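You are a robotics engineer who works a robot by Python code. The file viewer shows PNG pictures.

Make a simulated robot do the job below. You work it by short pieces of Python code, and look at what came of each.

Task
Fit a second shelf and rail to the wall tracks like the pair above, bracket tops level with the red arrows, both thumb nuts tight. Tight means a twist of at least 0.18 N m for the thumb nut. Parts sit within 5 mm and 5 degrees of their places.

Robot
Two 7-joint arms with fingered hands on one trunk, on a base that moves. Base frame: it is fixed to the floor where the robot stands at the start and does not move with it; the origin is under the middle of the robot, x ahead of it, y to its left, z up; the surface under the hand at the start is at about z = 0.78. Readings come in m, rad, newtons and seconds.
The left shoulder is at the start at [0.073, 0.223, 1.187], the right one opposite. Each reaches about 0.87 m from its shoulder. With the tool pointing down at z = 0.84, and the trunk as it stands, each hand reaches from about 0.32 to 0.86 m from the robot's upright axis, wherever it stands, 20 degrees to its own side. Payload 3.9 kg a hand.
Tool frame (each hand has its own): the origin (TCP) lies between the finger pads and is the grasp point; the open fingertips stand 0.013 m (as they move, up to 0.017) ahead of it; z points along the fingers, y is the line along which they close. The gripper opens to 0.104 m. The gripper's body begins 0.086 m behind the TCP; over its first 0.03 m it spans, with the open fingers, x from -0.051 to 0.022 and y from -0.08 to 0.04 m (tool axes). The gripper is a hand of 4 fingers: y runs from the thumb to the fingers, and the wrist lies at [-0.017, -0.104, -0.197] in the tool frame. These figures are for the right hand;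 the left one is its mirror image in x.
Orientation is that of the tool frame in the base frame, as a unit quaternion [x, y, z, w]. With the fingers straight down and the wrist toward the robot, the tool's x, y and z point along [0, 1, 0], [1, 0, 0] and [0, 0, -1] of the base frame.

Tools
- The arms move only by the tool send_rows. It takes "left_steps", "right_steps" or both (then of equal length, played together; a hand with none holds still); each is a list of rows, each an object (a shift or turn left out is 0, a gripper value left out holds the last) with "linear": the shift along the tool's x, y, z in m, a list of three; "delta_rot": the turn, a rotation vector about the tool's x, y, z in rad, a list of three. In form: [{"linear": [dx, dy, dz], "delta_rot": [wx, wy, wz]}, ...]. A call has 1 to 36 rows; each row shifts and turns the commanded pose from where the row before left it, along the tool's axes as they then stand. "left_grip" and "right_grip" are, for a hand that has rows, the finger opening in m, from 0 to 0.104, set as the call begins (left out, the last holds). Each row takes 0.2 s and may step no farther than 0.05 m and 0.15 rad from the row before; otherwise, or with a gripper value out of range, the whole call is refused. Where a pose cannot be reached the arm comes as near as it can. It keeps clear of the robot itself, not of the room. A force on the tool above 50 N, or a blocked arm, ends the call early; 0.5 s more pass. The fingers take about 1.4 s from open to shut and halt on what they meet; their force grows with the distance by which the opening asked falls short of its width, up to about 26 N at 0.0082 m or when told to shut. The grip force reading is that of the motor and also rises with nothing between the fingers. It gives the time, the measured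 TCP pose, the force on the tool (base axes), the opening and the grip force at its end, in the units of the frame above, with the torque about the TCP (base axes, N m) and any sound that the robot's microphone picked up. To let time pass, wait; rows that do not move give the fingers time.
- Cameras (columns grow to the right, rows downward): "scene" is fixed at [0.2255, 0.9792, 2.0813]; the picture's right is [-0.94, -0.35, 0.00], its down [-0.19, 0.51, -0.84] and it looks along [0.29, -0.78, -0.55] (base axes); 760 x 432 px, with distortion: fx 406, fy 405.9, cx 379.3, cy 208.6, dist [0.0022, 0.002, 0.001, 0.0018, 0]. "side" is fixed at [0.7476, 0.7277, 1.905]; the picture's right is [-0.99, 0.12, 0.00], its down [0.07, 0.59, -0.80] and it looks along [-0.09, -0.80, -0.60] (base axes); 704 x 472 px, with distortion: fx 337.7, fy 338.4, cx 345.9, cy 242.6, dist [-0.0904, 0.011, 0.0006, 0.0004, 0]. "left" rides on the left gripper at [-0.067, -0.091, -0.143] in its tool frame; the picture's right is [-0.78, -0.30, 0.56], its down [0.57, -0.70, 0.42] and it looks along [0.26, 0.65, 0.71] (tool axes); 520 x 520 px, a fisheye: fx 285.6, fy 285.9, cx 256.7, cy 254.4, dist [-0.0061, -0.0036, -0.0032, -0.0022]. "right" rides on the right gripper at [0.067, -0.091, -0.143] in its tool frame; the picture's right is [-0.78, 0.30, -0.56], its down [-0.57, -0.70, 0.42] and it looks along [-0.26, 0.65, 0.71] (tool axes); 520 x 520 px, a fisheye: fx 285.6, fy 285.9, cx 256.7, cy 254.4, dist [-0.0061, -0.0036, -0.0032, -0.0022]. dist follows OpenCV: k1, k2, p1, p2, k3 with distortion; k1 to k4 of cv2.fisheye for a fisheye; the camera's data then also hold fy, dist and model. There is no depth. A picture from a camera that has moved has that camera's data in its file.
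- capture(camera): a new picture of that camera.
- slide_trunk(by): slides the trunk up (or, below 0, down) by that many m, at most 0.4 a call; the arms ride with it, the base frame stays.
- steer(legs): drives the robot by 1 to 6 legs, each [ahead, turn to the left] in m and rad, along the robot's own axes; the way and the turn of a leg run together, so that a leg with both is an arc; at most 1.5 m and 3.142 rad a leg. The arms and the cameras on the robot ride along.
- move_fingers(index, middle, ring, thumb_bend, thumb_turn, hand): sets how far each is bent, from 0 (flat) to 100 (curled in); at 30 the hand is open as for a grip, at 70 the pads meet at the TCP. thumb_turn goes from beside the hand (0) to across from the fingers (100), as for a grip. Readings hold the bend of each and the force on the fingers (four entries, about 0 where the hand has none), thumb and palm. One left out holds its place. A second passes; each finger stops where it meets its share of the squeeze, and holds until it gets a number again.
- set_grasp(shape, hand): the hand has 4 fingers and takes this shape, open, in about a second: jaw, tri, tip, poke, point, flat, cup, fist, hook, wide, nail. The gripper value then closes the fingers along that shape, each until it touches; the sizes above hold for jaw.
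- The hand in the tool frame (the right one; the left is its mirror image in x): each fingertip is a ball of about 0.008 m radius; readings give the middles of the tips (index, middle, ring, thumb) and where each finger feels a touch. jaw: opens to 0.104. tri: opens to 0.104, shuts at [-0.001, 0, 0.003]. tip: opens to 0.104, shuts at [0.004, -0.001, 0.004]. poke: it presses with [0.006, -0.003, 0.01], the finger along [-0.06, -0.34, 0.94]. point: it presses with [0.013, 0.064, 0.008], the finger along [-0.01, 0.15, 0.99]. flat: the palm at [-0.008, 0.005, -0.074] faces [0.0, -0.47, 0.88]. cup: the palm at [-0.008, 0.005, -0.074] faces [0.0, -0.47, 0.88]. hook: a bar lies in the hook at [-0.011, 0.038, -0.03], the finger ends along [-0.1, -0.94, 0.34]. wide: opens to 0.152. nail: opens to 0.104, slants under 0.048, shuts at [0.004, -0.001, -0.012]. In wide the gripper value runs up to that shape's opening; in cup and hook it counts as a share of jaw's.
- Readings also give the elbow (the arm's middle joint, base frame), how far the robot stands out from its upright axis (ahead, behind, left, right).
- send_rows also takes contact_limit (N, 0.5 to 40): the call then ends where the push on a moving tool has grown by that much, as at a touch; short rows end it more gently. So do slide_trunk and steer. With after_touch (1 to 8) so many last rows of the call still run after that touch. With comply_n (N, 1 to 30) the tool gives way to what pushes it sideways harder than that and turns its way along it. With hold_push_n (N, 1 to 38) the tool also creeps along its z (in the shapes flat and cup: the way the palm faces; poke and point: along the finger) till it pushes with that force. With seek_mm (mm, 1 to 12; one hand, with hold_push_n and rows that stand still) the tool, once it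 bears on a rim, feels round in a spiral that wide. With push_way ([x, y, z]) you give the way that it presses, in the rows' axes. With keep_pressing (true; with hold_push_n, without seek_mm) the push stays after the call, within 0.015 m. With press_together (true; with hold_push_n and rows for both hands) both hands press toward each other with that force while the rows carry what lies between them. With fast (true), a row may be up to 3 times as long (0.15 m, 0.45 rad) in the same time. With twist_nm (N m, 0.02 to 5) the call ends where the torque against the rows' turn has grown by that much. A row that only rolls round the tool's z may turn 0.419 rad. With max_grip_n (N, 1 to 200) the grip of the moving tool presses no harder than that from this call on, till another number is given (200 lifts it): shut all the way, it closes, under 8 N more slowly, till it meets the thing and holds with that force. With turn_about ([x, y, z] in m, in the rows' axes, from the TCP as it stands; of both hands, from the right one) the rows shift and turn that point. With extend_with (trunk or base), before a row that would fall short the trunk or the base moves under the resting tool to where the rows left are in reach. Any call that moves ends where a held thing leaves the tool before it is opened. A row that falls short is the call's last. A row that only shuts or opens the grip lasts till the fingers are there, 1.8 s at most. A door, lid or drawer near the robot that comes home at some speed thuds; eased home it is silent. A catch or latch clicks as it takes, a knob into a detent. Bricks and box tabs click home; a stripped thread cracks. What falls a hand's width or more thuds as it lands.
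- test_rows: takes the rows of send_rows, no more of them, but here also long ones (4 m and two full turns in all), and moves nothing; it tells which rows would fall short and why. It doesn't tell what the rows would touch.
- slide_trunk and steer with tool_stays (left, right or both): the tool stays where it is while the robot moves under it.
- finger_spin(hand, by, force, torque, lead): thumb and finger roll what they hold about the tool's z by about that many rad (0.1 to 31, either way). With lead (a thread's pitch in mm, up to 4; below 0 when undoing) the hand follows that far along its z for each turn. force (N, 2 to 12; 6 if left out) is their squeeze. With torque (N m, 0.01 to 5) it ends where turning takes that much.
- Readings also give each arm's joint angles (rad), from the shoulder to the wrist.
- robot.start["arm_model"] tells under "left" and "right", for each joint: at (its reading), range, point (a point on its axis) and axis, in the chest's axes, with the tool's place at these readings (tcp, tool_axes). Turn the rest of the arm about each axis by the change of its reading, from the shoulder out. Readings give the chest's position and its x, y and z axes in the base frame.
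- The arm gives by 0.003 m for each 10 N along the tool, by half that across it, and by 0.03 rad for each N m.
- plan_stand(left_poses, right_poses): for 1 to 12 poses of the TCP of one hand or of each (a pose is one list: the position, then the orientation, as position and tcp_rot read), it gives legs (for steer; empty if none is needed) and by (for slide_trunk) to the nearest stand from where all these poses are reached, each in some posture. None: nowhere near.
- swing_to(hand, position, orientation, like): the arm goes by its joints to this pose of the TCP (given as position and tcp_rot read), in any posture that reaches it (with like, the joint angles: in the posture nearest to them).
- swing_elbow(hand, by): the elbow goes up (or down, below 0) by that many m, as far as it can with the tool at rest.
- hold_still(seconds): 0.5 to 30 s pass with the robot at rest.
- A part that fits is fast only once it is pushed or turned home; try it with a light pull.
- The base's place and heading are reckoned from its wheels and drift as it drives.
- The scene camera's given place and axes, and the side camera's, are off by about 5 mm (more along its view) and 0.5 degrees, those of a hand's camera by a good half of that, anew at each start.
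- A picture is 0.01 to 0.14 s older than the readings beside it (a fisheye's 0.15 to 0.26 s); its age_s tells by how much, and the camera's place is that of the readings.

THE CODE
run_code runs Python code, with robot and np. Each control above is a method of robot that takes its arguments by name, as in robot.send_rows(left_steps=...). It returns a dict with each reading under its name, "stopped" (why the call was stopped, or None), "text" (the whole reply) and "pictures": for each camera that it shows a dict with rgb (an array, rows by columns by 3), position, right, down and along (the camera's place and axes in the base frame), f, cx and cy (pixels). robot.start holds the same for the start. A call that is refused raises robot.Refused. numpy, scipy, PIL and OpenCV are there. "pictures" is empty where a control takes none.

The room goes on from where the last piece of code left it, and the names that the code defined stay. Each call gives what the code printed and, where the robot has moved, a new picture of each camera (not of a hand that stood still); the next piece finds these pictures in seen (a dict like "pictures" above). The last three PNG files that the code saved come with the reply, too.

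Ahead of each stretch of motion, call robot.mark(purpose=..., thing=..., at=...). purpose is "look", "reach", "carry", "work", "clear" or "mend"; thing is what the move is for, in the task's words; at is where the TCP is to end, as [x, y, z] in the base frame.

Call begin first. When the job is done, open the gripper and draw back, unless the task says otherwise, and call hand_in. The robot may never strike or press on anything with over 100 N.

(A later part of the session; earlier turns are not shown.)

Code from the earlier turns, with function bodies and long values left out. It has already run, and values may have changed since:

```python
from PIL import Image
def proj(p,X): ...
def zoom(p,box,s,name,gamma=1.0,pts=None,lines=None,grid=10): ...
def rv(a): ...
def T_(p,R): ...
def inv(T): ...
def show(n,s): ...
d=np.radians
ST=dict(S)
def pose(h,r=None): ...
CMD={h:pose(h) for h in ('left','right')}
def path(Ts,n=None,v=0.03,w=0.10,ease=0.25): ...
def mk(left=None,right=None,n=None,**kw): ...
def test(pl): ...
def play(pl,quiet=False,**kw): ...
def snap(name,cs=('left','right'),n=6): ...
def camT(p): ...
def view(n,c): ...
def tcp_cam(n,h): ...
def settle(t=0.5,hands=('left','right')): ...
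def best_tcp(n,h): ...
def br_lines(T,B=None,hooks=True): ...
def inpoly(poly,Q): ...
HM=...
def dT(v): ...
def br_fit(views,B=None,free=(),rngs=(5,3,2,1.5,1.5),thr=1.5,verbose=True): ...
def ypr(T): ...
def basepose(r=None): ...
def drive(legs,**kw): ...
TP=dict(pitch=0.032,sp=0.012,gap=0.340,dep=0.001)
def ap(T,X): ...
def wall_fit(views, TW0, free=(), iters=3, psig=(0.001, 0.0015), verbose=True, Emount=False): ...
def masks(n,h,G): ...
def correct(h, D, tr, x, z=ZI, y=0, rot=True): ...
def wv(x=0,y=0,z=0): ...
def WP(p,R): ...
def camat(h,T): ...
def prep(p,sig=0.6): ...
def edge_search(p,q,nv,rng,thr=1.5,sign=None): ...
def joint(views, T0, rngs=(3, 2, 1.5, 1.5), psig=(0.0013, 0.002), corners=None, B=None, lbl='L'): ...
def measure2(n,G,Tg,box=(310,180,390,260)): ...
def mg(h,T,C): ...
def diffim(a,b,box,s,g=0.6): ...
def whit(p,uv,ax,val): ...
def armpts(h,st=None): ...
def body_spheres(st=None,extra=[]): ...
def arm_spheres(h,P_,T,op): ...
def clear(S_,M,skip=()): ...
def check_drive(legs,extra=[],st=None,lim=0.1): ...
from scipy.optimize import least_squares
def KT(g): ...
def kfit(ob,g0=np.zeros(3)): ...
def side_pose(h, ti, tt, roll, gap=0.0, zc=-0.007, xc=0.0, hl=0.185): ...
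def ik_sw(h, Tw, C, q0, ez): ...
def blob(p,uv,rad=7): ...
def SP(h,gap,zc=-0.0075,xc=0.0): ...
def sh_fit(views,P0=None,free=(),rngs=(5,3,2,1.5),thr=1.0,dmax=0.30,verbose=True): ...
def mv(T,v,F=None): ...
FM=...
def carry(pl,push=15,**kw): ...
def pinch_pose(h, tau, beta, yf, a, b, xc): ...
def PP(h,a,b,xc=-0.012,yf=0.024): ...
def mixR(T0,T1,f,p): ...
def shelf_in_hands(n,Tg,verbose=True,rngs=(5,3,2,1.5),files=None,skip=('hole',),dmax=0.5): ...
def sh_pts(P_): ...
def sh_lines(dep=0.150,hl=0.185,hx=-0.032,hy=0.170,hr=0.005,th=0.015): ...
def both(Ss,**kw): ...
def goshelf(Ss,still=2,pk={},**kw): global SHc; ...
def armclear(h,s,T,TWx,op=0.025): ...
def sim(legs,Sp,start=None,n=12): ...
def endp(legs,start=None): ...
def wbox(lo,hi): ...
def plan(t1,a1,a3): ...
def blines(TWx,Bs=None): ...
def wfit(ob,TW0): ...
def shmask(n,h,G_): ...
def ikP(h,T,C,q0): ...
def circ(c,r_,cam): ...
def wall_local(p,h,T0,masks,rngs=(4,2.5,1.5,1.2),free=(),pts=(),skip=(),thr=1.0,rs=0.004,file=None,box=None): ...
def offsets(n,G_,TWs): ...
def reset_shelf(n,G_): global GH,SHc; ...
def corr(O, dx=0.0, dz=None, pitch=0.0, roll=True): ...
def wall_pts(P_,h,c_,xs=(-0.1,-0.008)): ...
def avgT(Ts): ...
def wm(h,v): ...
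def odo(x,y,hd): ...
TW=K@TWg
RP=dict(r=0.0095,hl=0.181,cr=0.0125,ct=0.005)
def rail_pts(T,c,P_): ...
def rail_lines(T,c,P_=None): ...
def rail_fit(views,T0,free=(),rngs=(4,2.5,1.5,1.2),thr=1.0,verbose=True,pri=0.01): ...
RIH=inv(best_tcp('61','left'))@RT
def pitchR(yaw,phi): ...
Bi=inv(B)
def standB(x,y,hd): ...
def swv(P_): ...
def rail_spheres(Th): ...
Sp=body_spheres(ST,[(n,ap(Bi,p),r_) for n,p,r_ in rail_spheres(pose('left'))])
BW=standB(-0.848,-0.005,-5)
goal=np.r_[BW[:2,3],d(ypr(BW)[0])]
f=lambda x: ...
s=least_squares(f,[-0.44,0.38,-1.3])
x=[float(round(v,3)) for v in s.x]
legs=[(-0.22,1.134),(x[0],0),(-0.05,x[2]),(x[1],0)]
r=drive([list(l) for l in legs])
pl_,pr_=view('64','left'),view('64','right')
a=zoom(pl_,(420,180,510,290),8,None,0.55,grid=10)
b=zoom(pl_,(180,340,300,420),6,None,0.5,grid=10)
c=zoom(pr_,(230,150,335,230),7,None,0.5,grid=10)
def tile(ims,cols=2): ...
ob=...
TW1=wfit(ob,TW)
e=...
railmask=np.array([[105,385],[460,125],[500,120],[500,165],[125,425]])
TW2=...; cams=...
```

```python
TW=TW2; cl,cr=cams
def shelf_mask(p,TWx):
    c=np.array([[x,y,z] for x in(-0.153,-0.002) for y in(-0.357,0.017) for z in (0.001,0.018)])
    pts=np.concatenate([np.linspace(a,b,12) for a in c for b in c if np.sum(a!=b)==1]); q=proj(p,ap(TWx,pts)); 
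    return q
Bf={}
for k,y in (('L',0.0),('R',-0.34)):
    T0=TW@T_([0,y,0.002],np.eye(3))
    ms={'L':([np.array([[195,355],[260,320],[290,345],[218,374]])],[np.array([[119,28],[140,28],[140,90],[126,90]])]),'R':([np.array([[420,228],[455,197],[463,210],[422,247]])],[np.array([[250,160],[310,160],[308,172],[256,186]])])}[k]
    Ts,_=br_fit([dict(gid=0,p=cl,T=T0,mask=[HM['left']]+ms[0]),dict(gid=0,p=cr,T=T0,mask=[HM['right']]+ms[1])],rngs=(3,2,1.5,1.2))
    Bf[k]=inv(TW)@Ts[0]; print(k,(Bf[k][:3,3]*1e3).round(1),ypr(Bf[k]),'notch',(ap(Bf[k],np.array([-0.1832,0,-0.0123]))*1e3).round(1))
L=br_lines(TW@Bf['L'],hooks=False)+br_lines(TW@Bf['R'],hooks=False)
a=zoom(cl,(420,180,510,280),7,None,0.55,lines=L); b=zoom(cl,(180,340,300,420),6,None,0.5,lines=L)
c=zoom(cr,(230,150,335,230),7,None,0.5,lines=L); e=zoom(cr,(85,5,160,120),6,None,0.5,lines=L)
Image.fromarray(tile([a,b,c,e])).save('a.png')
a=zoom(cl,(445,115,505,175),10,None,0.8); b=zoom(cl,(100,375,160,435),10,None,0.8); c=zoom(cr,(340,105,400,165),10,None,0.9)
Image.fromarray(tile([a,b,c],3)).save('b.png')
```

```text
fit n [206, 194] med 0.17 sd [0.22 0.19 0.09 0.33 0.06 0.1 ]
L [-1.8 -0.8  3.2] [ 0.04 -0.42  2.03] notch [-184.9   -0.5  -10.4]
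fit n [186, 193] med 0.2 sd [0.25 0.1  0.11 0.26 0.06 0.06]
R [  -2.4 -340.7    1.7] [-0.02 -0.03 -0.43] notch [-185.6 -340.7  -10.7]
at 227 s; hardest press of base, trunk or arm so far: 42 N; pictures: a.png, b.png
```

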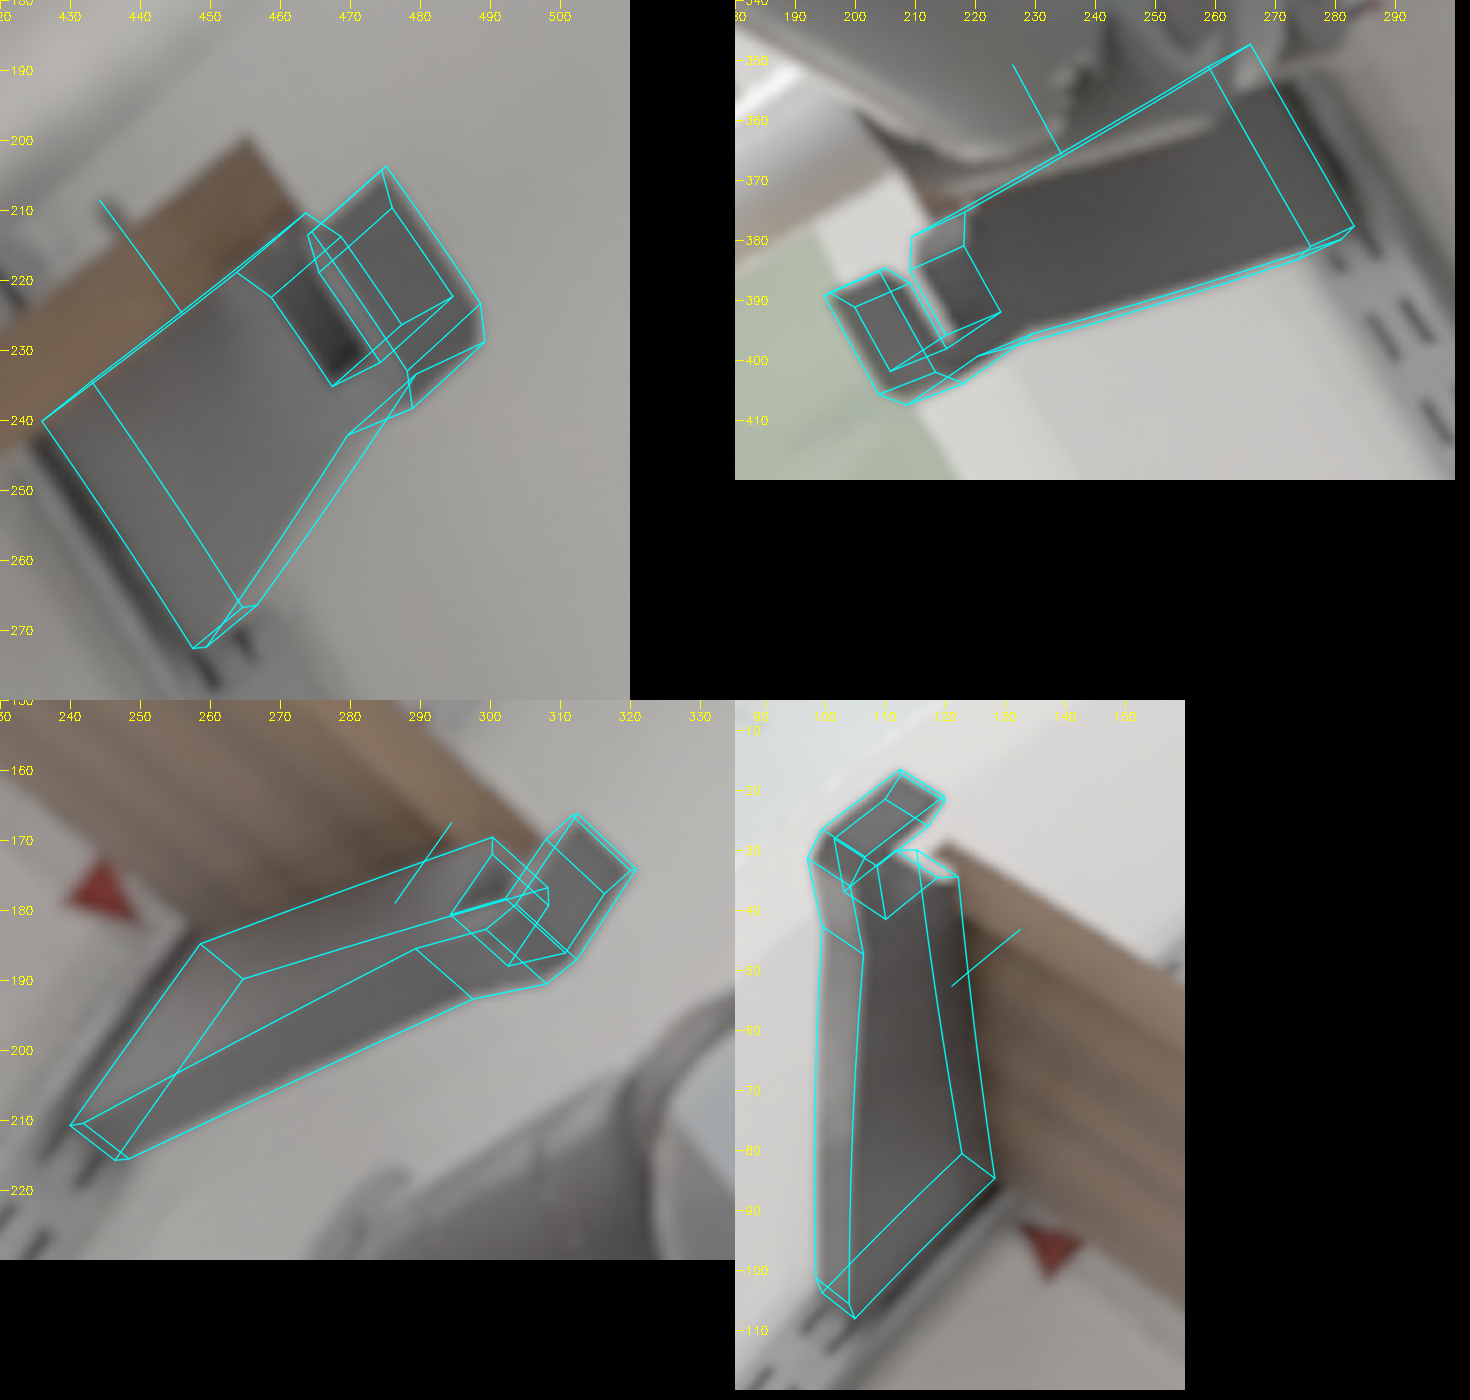

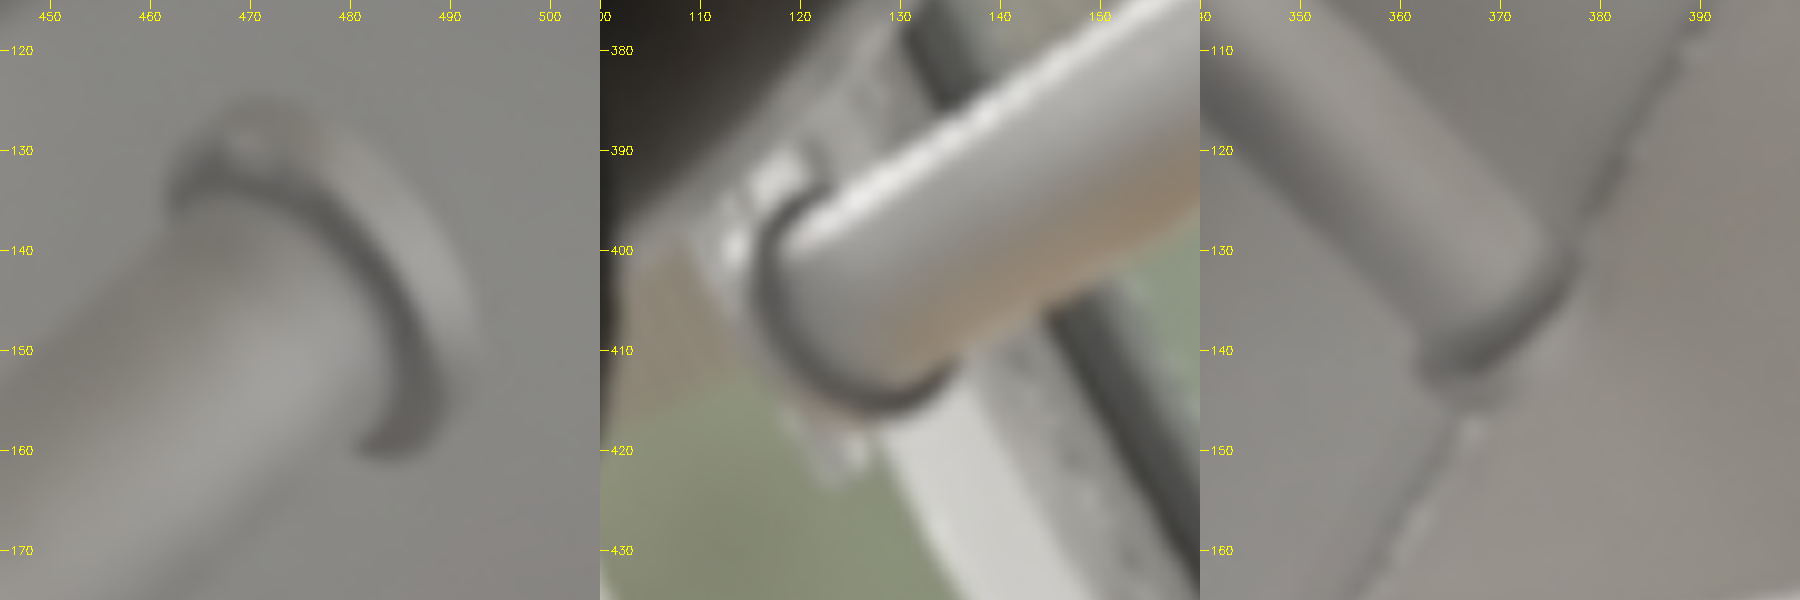

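```python
tt=np.linspace(0,2*np.pi,721)
def circ_res(p,T,y,r_,uv):
    q=proj(p,ap(T,np.c_[r_*np.cos(tt),np.full_like(tt,y),r_*np.sin(tt)])); c=q.mean(0); o=[]
    for u in np.array(uv,float):
        i=np.argmin(np.linalg.norm(q-u,axis=1)); i=min(max(i,1),len(q)-2); t_=q[i+1]-q[i-1]; n_=np.array([-t_[1],t_[0]])/np.linalg.norm(t_)
        n_*=np.sign(n_@(q[i]-c)); o.append((u-q[i])@n_)
    return np.array(o)
OB=[(cl,-1,'cr',0,[(461.5,135),(465,132.2),(471,132.2),(478,135),(483,140.2),(487.5,147.5),(489.5,155),(487,160.5),(483,161.2)]),
(cl,-1,'r',0,[(465,135.5),(471,135),(477,138),(481.5,144),(483.8,151),(483.5,156)]),
(cl,-1,'cr',1,[(471,124.7),(480,128),(488,135.5),(492.5,145)]),
(cl,1,'cr',0,[(122,393.8),(118,395.5),(115.7,400),(115.2,405),(117.5,411),(123,415.8),(128,417),(133,415.5),(135.8,412)]),
(cr,-1,'cr',0,[(377.8,131),(376,136.5),(372,140.5),(367,143.2),(362.5,143.5),(361.5,140.5)]),
(cr,-1,'r',0,[(374.5,132),(370,137.2),(366,139.5)])]
# tool pose consistent with the corrected left camera
Tl_raw=tcp_cam('64','left'); Tl_vis=camT(cl)@inv(camT(view('64','left')))@Tl_raw
def rail_pts_fit(OB,T0,Ttool,free=('hl','cr','r','ct'),zs=0.002):
    def un(x):
        P2=dict(RP)
        for j,f in enumerate(free): P2[f]=RP[f]+x[5+j]
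        return T0@dT(np.r_[x[:4],0,x[4]]),P2
    def res(x):
        T,P2=un(x); r_=[circ_res(p,T,s*(P2['hl']+o*P2['ct']),P2[k],uv)/0.4 for p,s,k,o,uv in OB]
        H=inv(Ttool)@T; a=H[:3,3]-H[:3,1]*H[0,3]/H[0,1]
        r_.append([(a[1]+0.0005)/0.0008,(a[2]-0.002)/zs]); r_.append([(P2[f]-RP[f])/0.002 for f in free]); return np.concatenate(r_)
    s=least_squares(res,np.zeros(5+len(free)),loss='soft_l1',x_scale=0.001,diff_step=None); T,P2=un(s.x)
    print('rms',np.sqrt((s.fun**2).mean()).round(2),{k:round(v*1e3,2) for k,v in P2.items()},'sd',(np.sqrt(np.diag(np.linalg.pinv(s.jac.T@s.jac)))*1e3).round(2))
    return T,P2
T0=Tl_vis@RIH@dT([0,0.002,0,0,0,0])
for _ in range(2): T0,RP2=rail_pts_fit(OB,T0,Tl_vis)
H=inv(Tl_vis)@T0; print('in hand',(H[:3,3]*1e3).round(1),H[:3,1].round(4))
print('ends in wall',(ap(inv(TW)@T0,np.array([[0,RP2['hl'],0],[0,-RP2['hl'],0],[0,0,0]]))*1e3).round(1))
L=rail_lines(T0,cl['position'],RP2); L2=rail_lines(T0,cr['position'],RP2)
a=zoom(cl,(445,115,505,175),10,None,0.8,lines=L); b=zoom(cl,(100,375,160,435),10,None,0.8,lines=L); c=zoom(cr,(340,105,400,165),10,None,0.9,lines=L2)
e=zoom(cl,(240,220,360,340),5,None,0.8,lines=L); f_=zoom(cr,(170,0,290,120),5,None,0.8,lines=L2); g=zoom(cl,(130,320,250,440),5,None,0.8,lines=L)
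Image.fromarray(tile([a,b,c,e,g,f_],3)).save('b.png')
```

```text
rms 1.87 {'r': np.float64(8.54), 'hl': np.float64(182.19), 'cr': np.float64(12.56), 'ct': np.float64(6.0)} sd [0.58 1.63 1.01 5.87 3.6  1.59 0.15 0.28 0.33]
rms 1.87 {'r': np.float64(8.54), 'hl': np.float64(182.19), 'cr': np.float64(12.56), 'ct': np.float64(6.0)} sd [0.62 1.65 0.97 5.88 3.6  1.6  0.15 0.28 0.33]
in hand [-1.1 -2.   6.2] [ 0.9989 -0.0325  0.0325]
ends in wall [[-288.2   28.5   15.6]
 [-290.8 -335.6   29.4]
 [-289.5 -153.6   22.5]]
at 227 s; hardest press of base, trunk or arm so far: 42 N; pictures: b.png
```

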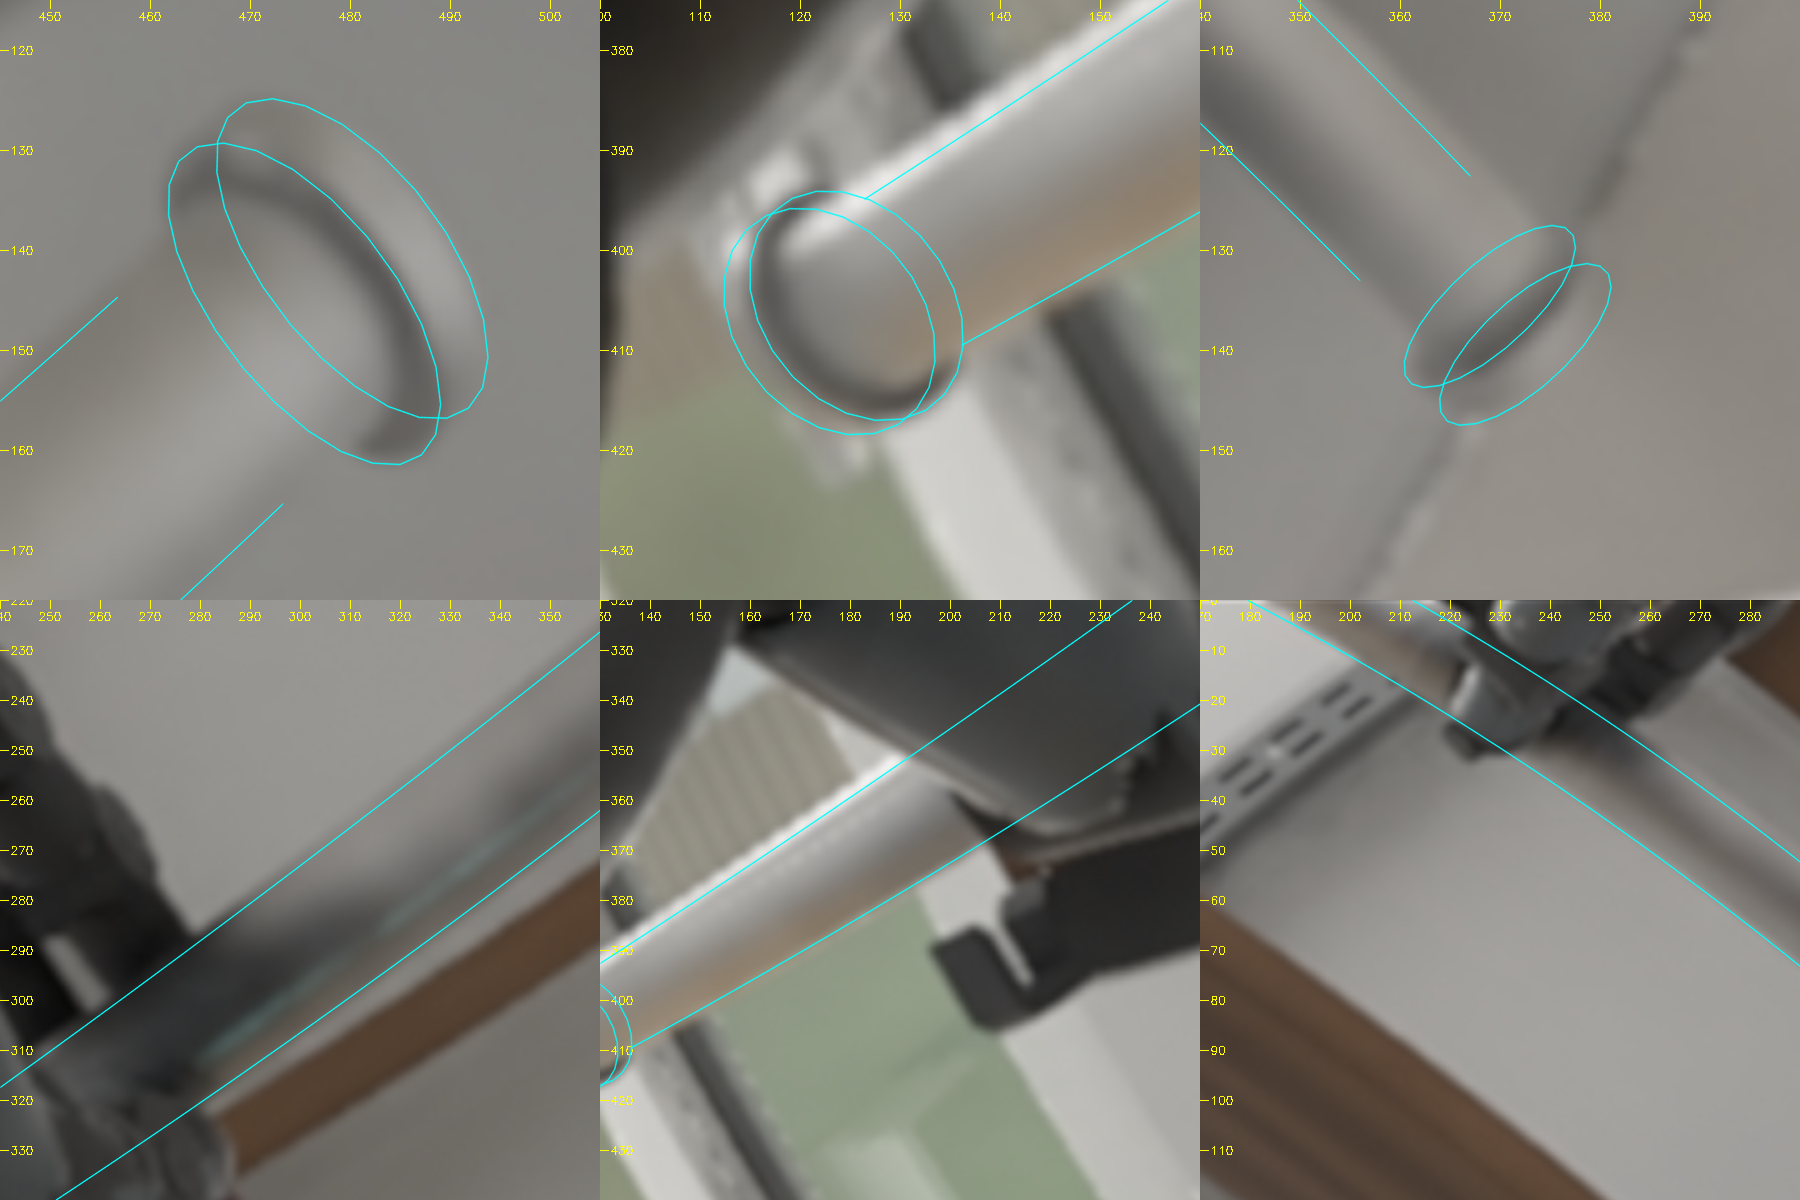

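```python
def rail_fit2(views,OB,T0,P0,Ttool=None,free=('hl','cr','r','ct'),rngs=(3,2,1.5,1.2),thr=0.8,capw=0.8):
    T=T0.copy(); P_=dict(P0)
    for rng in rngs:
        data=[]
        for p,masks in views:
            X,D,K_=rail_pts(T,p['position'],P_); Xw=ap(T,X); q=proj(p,Xw); tq=proj(p,Xw+1e-3*D@T[:3,:3].T)-q; tq/=np.linalg.norm(tq,axis=1)[:,None]; nv=np.c_[-tq[:,1],tq[:,0]]
            ok=(q>3).all(1)&(q<515).all(1)&(np.hypot(q[:,0]-259.5,q[:,1]-259.5)<300)&(K_=='side')
            for m in masks: ok&=~inpoly(m,q)
            i=np.where(ok)[0]; off,g_=edge_search(p,q[i],nv[i],rng,thr); i=i[g_]; data.append((i,q[i]+nv[i]*off[g_,None],nv[i]))
        def un(x):
            P2=dict(P_)
            for j,f in enumerate(free): P2[f]=P_[f]+x[5+j]
            return T@dT(np.r_[x[:4],0,x[4]]),P2
        def res(x):
            T2,P2=un(x); r=[((proj(p,ap(T2,rail_pts(T2,p['position'],P2)[0][i]))-m)*nv).sum(1)/0.6 for (p,_),(i,m,nv) in zip(views,data)]
            r+=[circ_res(p,T2,s*(P2['hl']+o*P2['ct']),P2[k],uv)/capw for p,s,k,o,uv in OB]
            if Ttool is not None:
                H=inv(Ttool)@T2; a=H[:3,3]-H[:3,1]*H[0,3]/H[0,1]; r.append([(a[1]+0.0005)/0.001,(a[2]-0.002)/0.002])
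            r.append([(P2[f]-RP[f])/0.002 for f in free]); return np.concatenate(r)
        s=least_squares(res,np.zeros(5+len(free)),loss='soft_l1',x_scale=0.001); T,P_=un(s.x)
    print('n',[len(x[0]) for x in data],'med',np.median(np.abs(s.fun)).round(2),{k:round(float(v)*1e3,2) for k,v in P_.items()},'sd',(np.sqrt(np.diag(np.linalg.pinv(s.jac.T@s.jac)))*1e3).round(2))
    return T,P_,data
mL=[HM['left'],np.array([[195,340],[250,280],[290,280],[295,350],[210,375]])]; mR=[np.array([[215,0],[285,0],[262,35],[215,38]])]
T1_,RP3,data=rail_fit2([(cl,mL),(cr,mR)],[o for o in OB if o[2]=='cr'],T0,dict(RP2,r=0.0095),Tl_vis)
H=inv(Tl_vis)@T1_; print('in hand',(H[:3,3]*1e3).round(1),H[:3,1].round(4))
print('ends in wall',(ap(inv(TW)@T1_,np.array([[0,RP3['hl'],0],[0,-RP3['hl'],0],[0,0,0]]))*1e3).round(1))
L=rail_lines(T1_,cl['position'],RP3); L2=rail_lines(T1_,cr['position'],RP3)
a=zoom(cl,(445,115,505,175),10,None,0.8,lines=L); b=zoom(cl,(100,375,160,435),10,None,0.8,lines=L); c=zoom(cr,(340,105,400,165),10,None,0.9,lines=L2)
e=zoom(cl,(240,220,360,340),5,None,0.8,lines=L); f_=zoom(cr,(170,0,290,120),5,None,0.8,lines=L2); g=zoom(cl,(130,320,250,440),5,None,0.8,lines=L)
Image.fromarray(tile([a,b,c,e,g,f_],3)).save('b.png')
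```

```text
n [100, 67] med 0.24 {'r': 9.32, 'hl': 180.81, 'cr': 12.45, 'ct': 5.36} sd [0.16 0.78 0.22 2.08 1.51 0.71 0.26 0.04 0.56]
in hand [-2.1 -2.3  4.5] [ 0.999  -0.031   0.0307]
ends in wall [[-290.    26.1   16.5]
 [-292.3 -335.2   29.3]
 [-291.2 -154.6   22.9]]
at 227 s; hardest press of base, trunk or arm so far: 42 N; pictures: b.png
```

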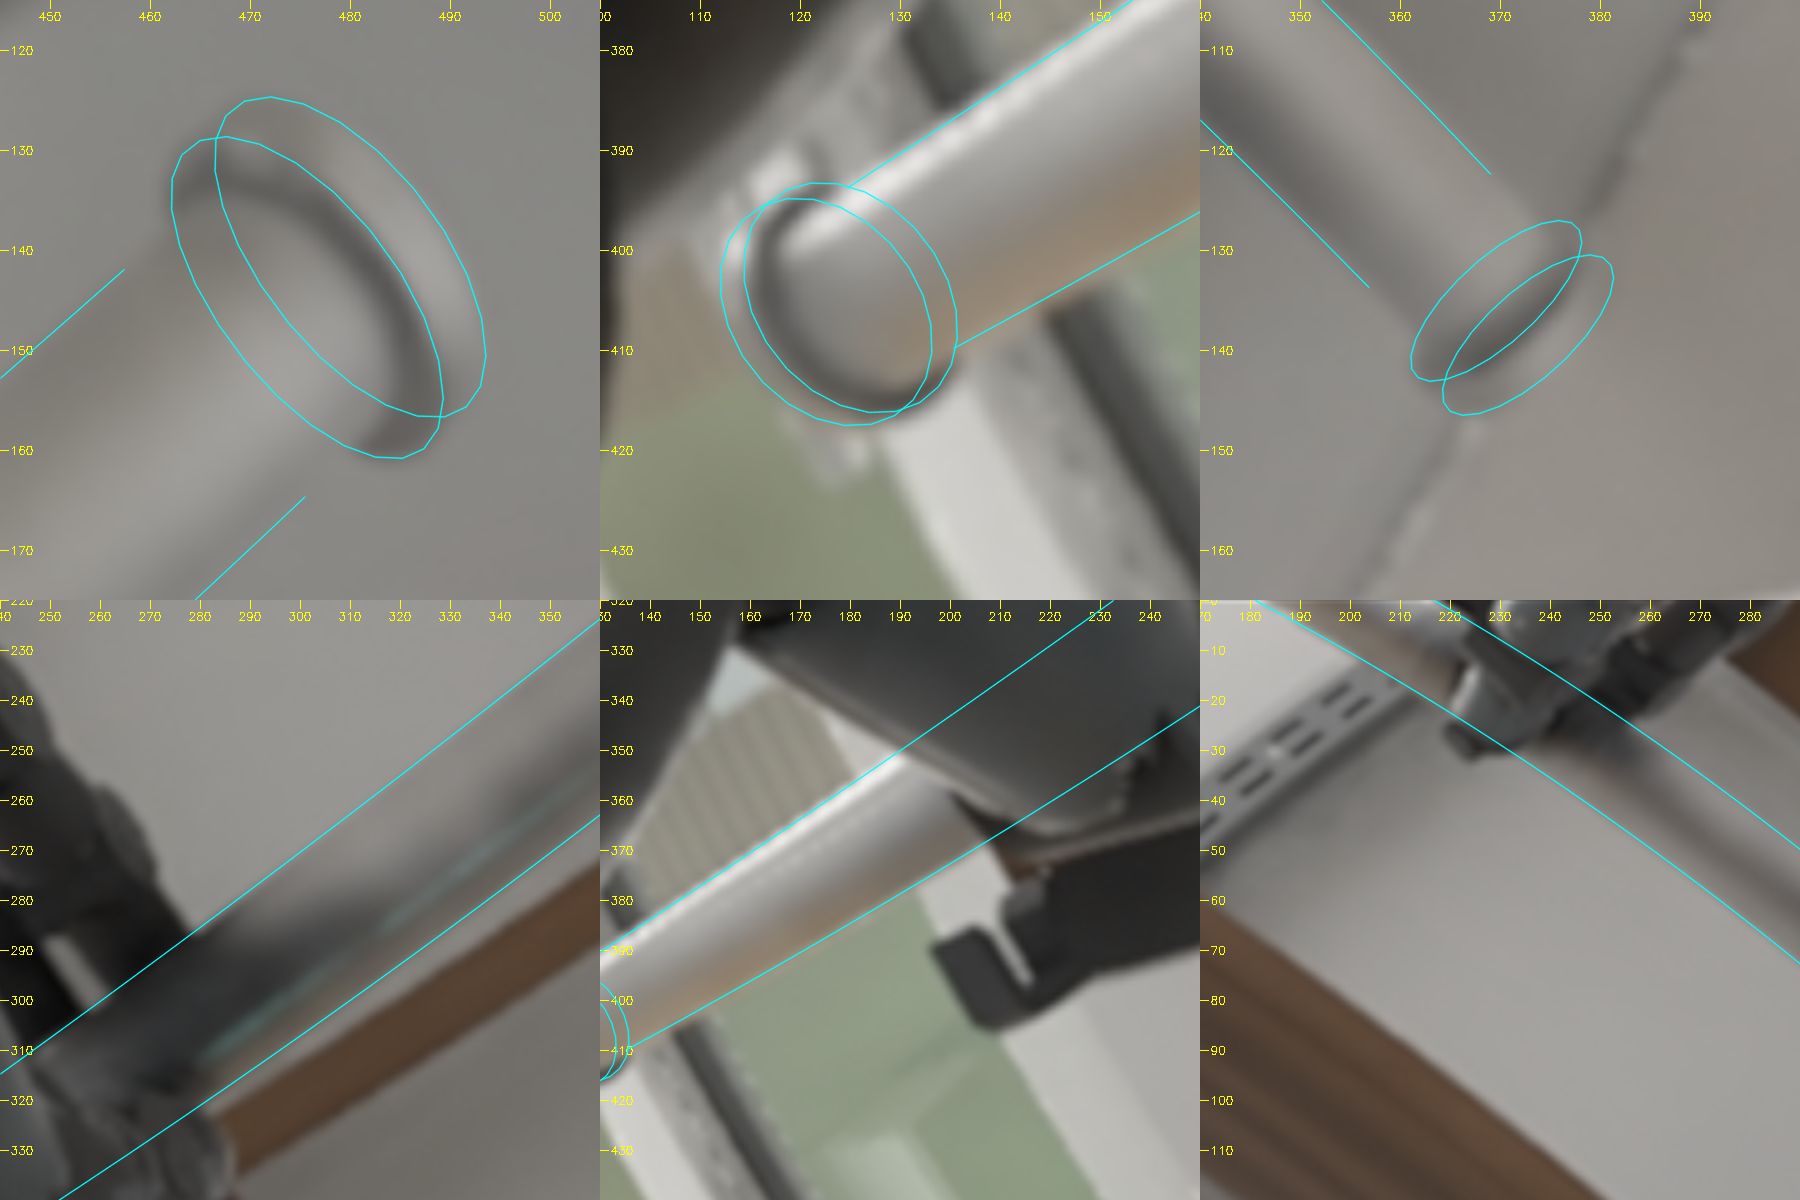

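```python
RP=dict(RP3); RAIL=T1_.copy()
def rail_goal(c,Rnow):
    # smallest turn that lays the rail's axis along the wall's y
    a=Rnow[:3,1]; b=TW[:3,:3]@np.array([0.0015,1,0.0008]); b/=np.linalg.norm(b); w=np.cross(a,b)
    return T_(ap(TW,np.array(c)),rv(w)@Rnow[:3,:3])
G1=rail_goal([-0.1852,-0.1706,0.019],RAIL); Gm=rail_goal([-0.235,-0.168,0.025],RAIL)
TH=G1@inv(RAIL)@CMD['left']; Tm=Gm@inv(RAIL)@CMD['left']
pl=mk(left=[Tm,TH],v=0.022,w=0.03); test(pl)
Cc=T_(ST['chest position'],np.array(ST['chest axes']).T)
TF=rail_goal([-0.1852,-0.1706,-0.012],RAIL)@inv(RAIL)@CMD['left']
for T in (TH,TF): show('l',ikP('left',T,Cc,np.array(ST['left_joint angles'])))
print((pose('left')[:3,3]-CMD['left'][:3,3])*1e3)
```

```text
test: 6 rows every row is in reach
left fingertips at the last pose, as now bent (base frame): [[0.755, -0.844, 1.189], [0.756, -0.825, 1.19], [0.753, -0.805, 1.191], [0.741, -0.835, 1.164]]
l err 0.0 m 0.35 q [ 0.81 -0.05 -1.21  0.68 -1.2  -1.19  2.14] el [ 0.37 -0.52  1.28] wr [ 0.52 -0.81  1.17]
l err 0.0 m 0.27 q [ 0.84 -0.13 -1.29  0.48 -1.18 -1.19  2.27] el [ 0.37 -0.55  1.29] wr [ 0.52 -0.81  1.14]
[-0.0083 -0.2157 -0.4463]
at 227 s; hardest press of base, trunk or arm so far: 42 N; pictures: scene, side
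```

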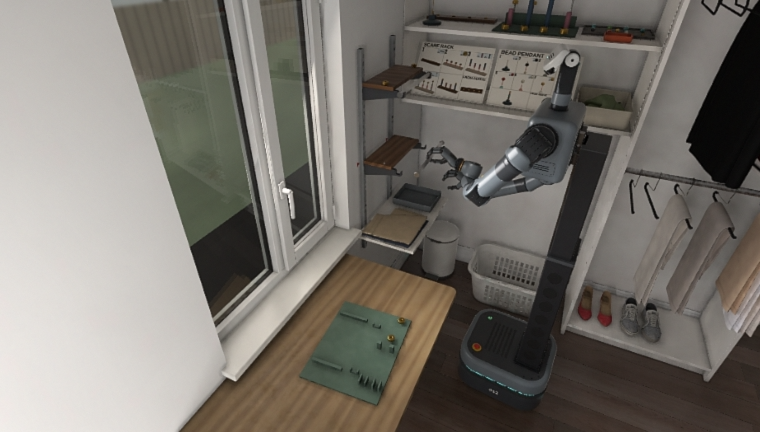

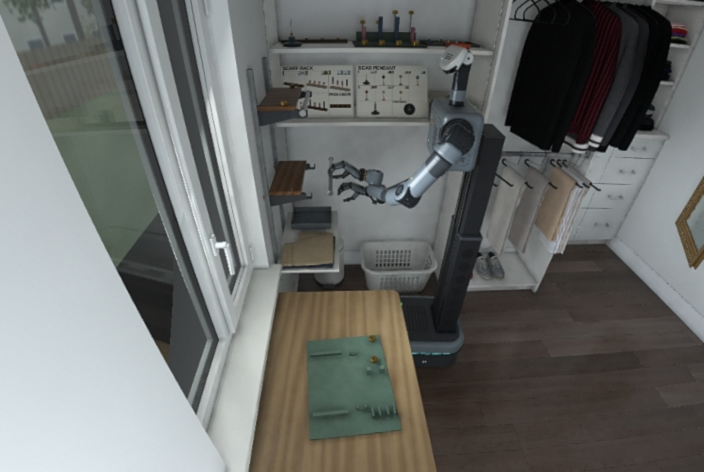

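```python
def roll_about_rail(G,a): return G@T_([0,0,0],rv([0,a,0]))
G1=roll_about_rail(G1,d(4)); Gm=roll_about_rail(Gm,d(2)); GF=roll_about_rail(rail_goal([-0.1852,-0.1706,-0.013],RAIL),d(4))
TH=G1@inv(RAIL)@CMD['left']; Tm=Gm@inv(RAIL)@CMD['left']; TF=GF@inv(RAIL)@CMD['left']
print('pitch',np.degrees(np.arccos(-TH[2,2])))
pl=mk(left=[Tm,TH],v=0.02,w=0.03)
t=test({'left':pl['left']+path([TH,TF],4)})
if 'every row is in reach' in t['text']:
    robot.mark(purpose='carry',thing='rail',at=TH[:3,3].tolist())
    pl['left']+=[TH,TH]
    r=play(pl); print(r['left_touch'])
    snap('65'); pl_,pr_=view('65','left'),view('65','right')
    a=zoom(pl_,(440,105,520,205),8,None,0.6); b=zoom(pl_,(100,360,200,440),8,None,0.6); c=zoom(pr_,(280,125,360,205),8,None,0.6); e=zoom(pr_,(85,0,165,70),8,None,0.6)
    Image.fromarray(tile([a,b,c,e])).save('a.png')
```

```text
pitch 61.060779918258525
test: 11 rows every row is in reach
left fingertips at the last pose, as now bent (base frame): [[0.756, -0.844, 1.156], [0.757, -0.825, 1.158], [0.754, -0.805, 1.159], [0.741, -0.835, 1.132]]
t 229.2 stopped: None | base [0.0717, -0.6369, -0.138] chest [0.0725, -0.637, 1.4804]
left [0.7469, -0.837, 1.179] dev [ 0.9 -0.7  0.5] [-0.1  0.2 -0.2] F [0.4, 0.8, -2.1] M [-0.02, 0.0, -0.03] open 0.0141 grip 14.0 ff [7.2, 2.5, 2.1, 0.0, 13.1, 0.1] q [ 0.8  -0.04 -1.17  0.74 -1.15 -1.15  2.05]
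   left_mean force : [-0.13, -0.14, -1.31]
   left_touch : [[-0.0083, 0.0095, 0.0026], [0.0107, 0.0093, 0.0039], [0.0306, 0.009, 0.0014], [-0.0007, -0.0107, 0.0031]]
   right_mean force : [-0.14, -0.31, -0.12]
   left joints allow a turn about the tool's z of : [2.269, -0.349]
   hardest press of base, trunk or arm so far : 42 N
   stops so far : 1
[[-0.0083, 0.0095, 0.0026], [0.0107, 0.0093, 0.0039], [0.0306, 0.009, 0.0014], [-0.0007, -0.0107, 0.0031]]
at 229 s; hardest press of base, trunk or arm so far: 42 N; pictures: scene, left, side, a.png
```

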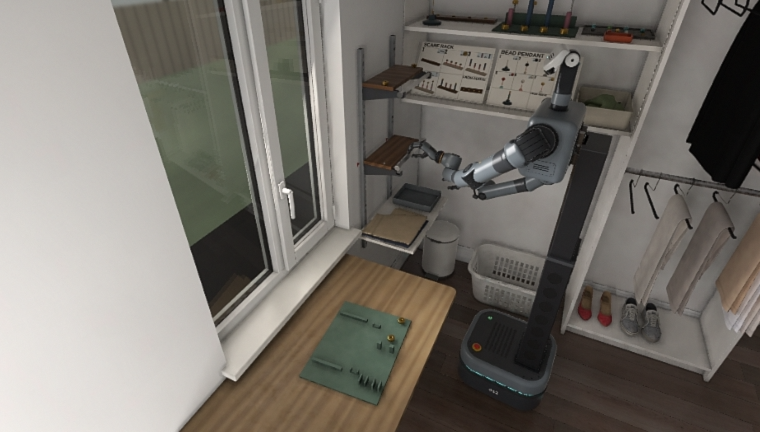

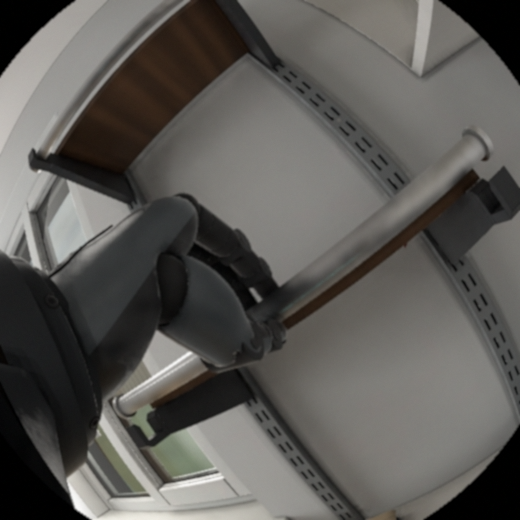

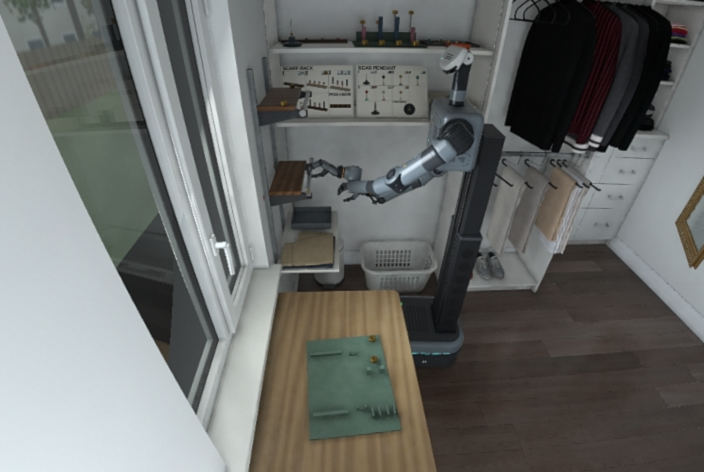

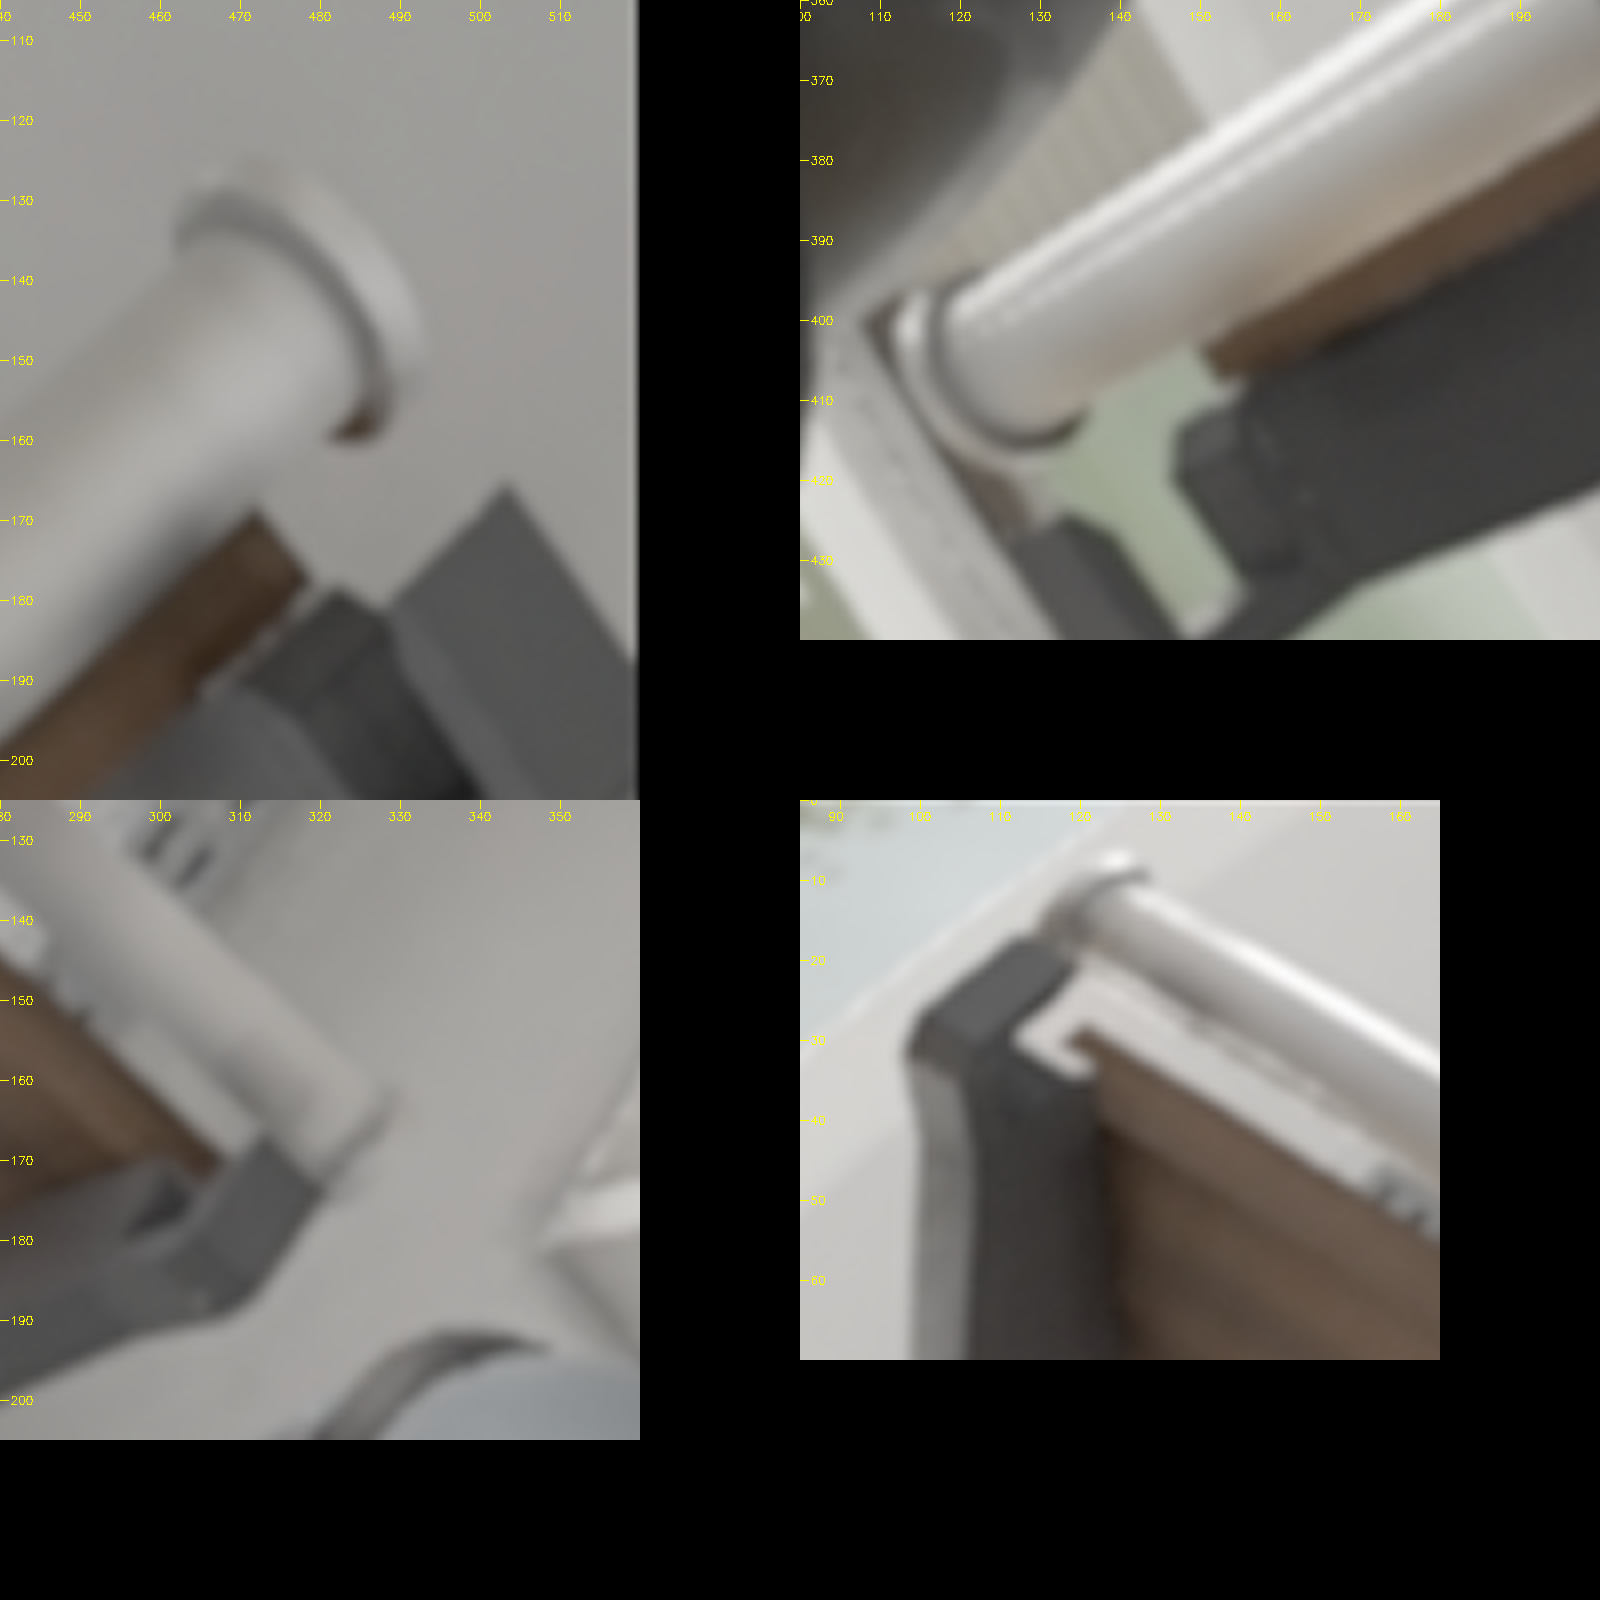

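```python
TW3,_,(cl,cr),det=wall_fit([(pl_,[HM['left'],railmask,np.array([[280,320],[470,165],[520,170],[520,220],[455,268],[260,405],[140,455]])]),(pr_,[HM['right'],np.array([[95,0],[190,0],[335,165],[240,222],[95,115]]),np.array([[150,0],[300,0],[300,60],[230,90]])])],TW)
Bf2={}
for k,y in (('L',0.0),('R',-0.34)):
    ms={'L':([np.array([[140,400],[250,340],[262,362],[158,412]])],[np.array([[119,28],[140,28],[140,90],[126,90]])]),'R':([np.array([[415,222],[472,166],[480,178],[422,236]])],[np.array([[250,160],[310,160],[308,172],[256,186]])])}[k]
    Ts,_=br_fit([dict(gid=0,p=cl,T=TW3@Bf[k],mask=[HM['left']]+ms[0]),dict(gid=0,p=cr,T=TW3@Bf[k],mask=[HM['right']]+ms[1])],rngs=(2,1.5,1.2))
    Bf2[k]=inv(TW3)@Ts[0]; print(k,(Bf2[k][:3,3]*1e3).round(1),ypr(Bf2[k]),'notch',(ap(Bf2[k],np.array([-0.1832,0,-0.0123]))*1e3).round(1))
Tl_vis=camT(cl)@inv(camT(view('65','left')))@tcp_cam('65','left')
OB2=[(cl,)+o[1:] for o in OB if o[2]=='cr' and o[0] is OB[0][0]]+[(cr,-1,'cr',0,[(329.3,162),(327.5,166.5),(323,171.5)]),(cr,1,'cr',0,[(128.5,9.3),(124.5,9),(120,11),(116.5,14.5)])]
mR=[np.array([[185,20],[260,0],[300,60],[230,100]]),np.array([[300,160],[312,160],[325,175],[310,190]])]
R2_,RP4,data=rail_fit2([(cl,mL),(cr,mR)],OB2,Tl_vis@H,RP,Tl_vis)
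H2=inv(Tl_vis)@R2_; print('in hand',(H2[:3,3]*1e3).round(1),H2[:3,1].round(4))
print('ends in wall',(ap(inv(TW3)@R2_,np.array([[0,RP4['hl'],0],[0,-RP4['hl'],0],[0,0,0]]))*1e3).round(1))
print('by first in-hand',(ap(inv(TW3)@Tl_vis@H,np.array([[0,RP['hl'],0],[0,-RP['hl'],0],[0,0,0]]))*1e3).round(1))
LB=br_lines(TW3@Bf2['L'],hooks=False)+br_lines(TW3@Bf2['R'],hooks=False)
L=rail_lines(R2_,cl['position'],RP4)+LB; L2=rail_lines(R2_,cr['position'],RP4)+LB
a=zoom(cl,(440,115,520,205),8,None,0.6,lines=L); b=zoom(cl,(100,370,200,450),8,None,0.6,lines=L); c=zoom(cr,(280,125,360,205),8,None,0.6,lines=L2); e=zoom(cr,(85,0,165,70),8,None,0.6,lines=L2)
Image.fromarray(tile([a,b,c,e])).save('a.png')
```

```text
wall [ 0.9441 -0.6776  1.1552] -3.32 {}
  L16 R25 rms 0.16 [ 0.5  1.  -0.4  3.8  0.  -1.2]
  L18 R22 rms 0.21 [ 0.5 -1.1  0.3 -0.1 -1.7  2.5]
fit n [211, 188] med 0.11 sd [0.12 0.13 0.05 0.24 0.04 0.07]
L [-2.1 -0.3  2.1] [ 0.2  -0.1   0.53] notch [-185.3   -0.8  -10.5]
fit n [178, 169] med 0.2 sd [0.23 0.1  0.07 0.23 0.04 0.05]
R [  -0.6 -341.1    1.7] [-0.01 -0.11 -0.5 ] notch [-183.8 -341.2  -10.9]
n [100, 105] med 0.25 {'r': 9.5, 'hl': 180.81, 'cr': 12.44, 'ct': 5.97} sd [0.13 0.51 0.16 1.54 1.22 0.46 0.24 0.04 0.57]
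in hand [-3.3 -2.1  5.1] [ 0.999  -0.0385  0.0225]
ends in wall [[-185.5    8.5   19. ]
 [-181.9 -353.1   21.1]
 [-183.7 -172.3   20.1]]
by first in-hand [[-184.2    9.7   19.7]
 [-184.5 -351.9   20.8]
 [-184.3 -171.1   20.2]]
at 229 s; hardest press of base, trunk or arm so far: 42 N; pictures: a.png
```

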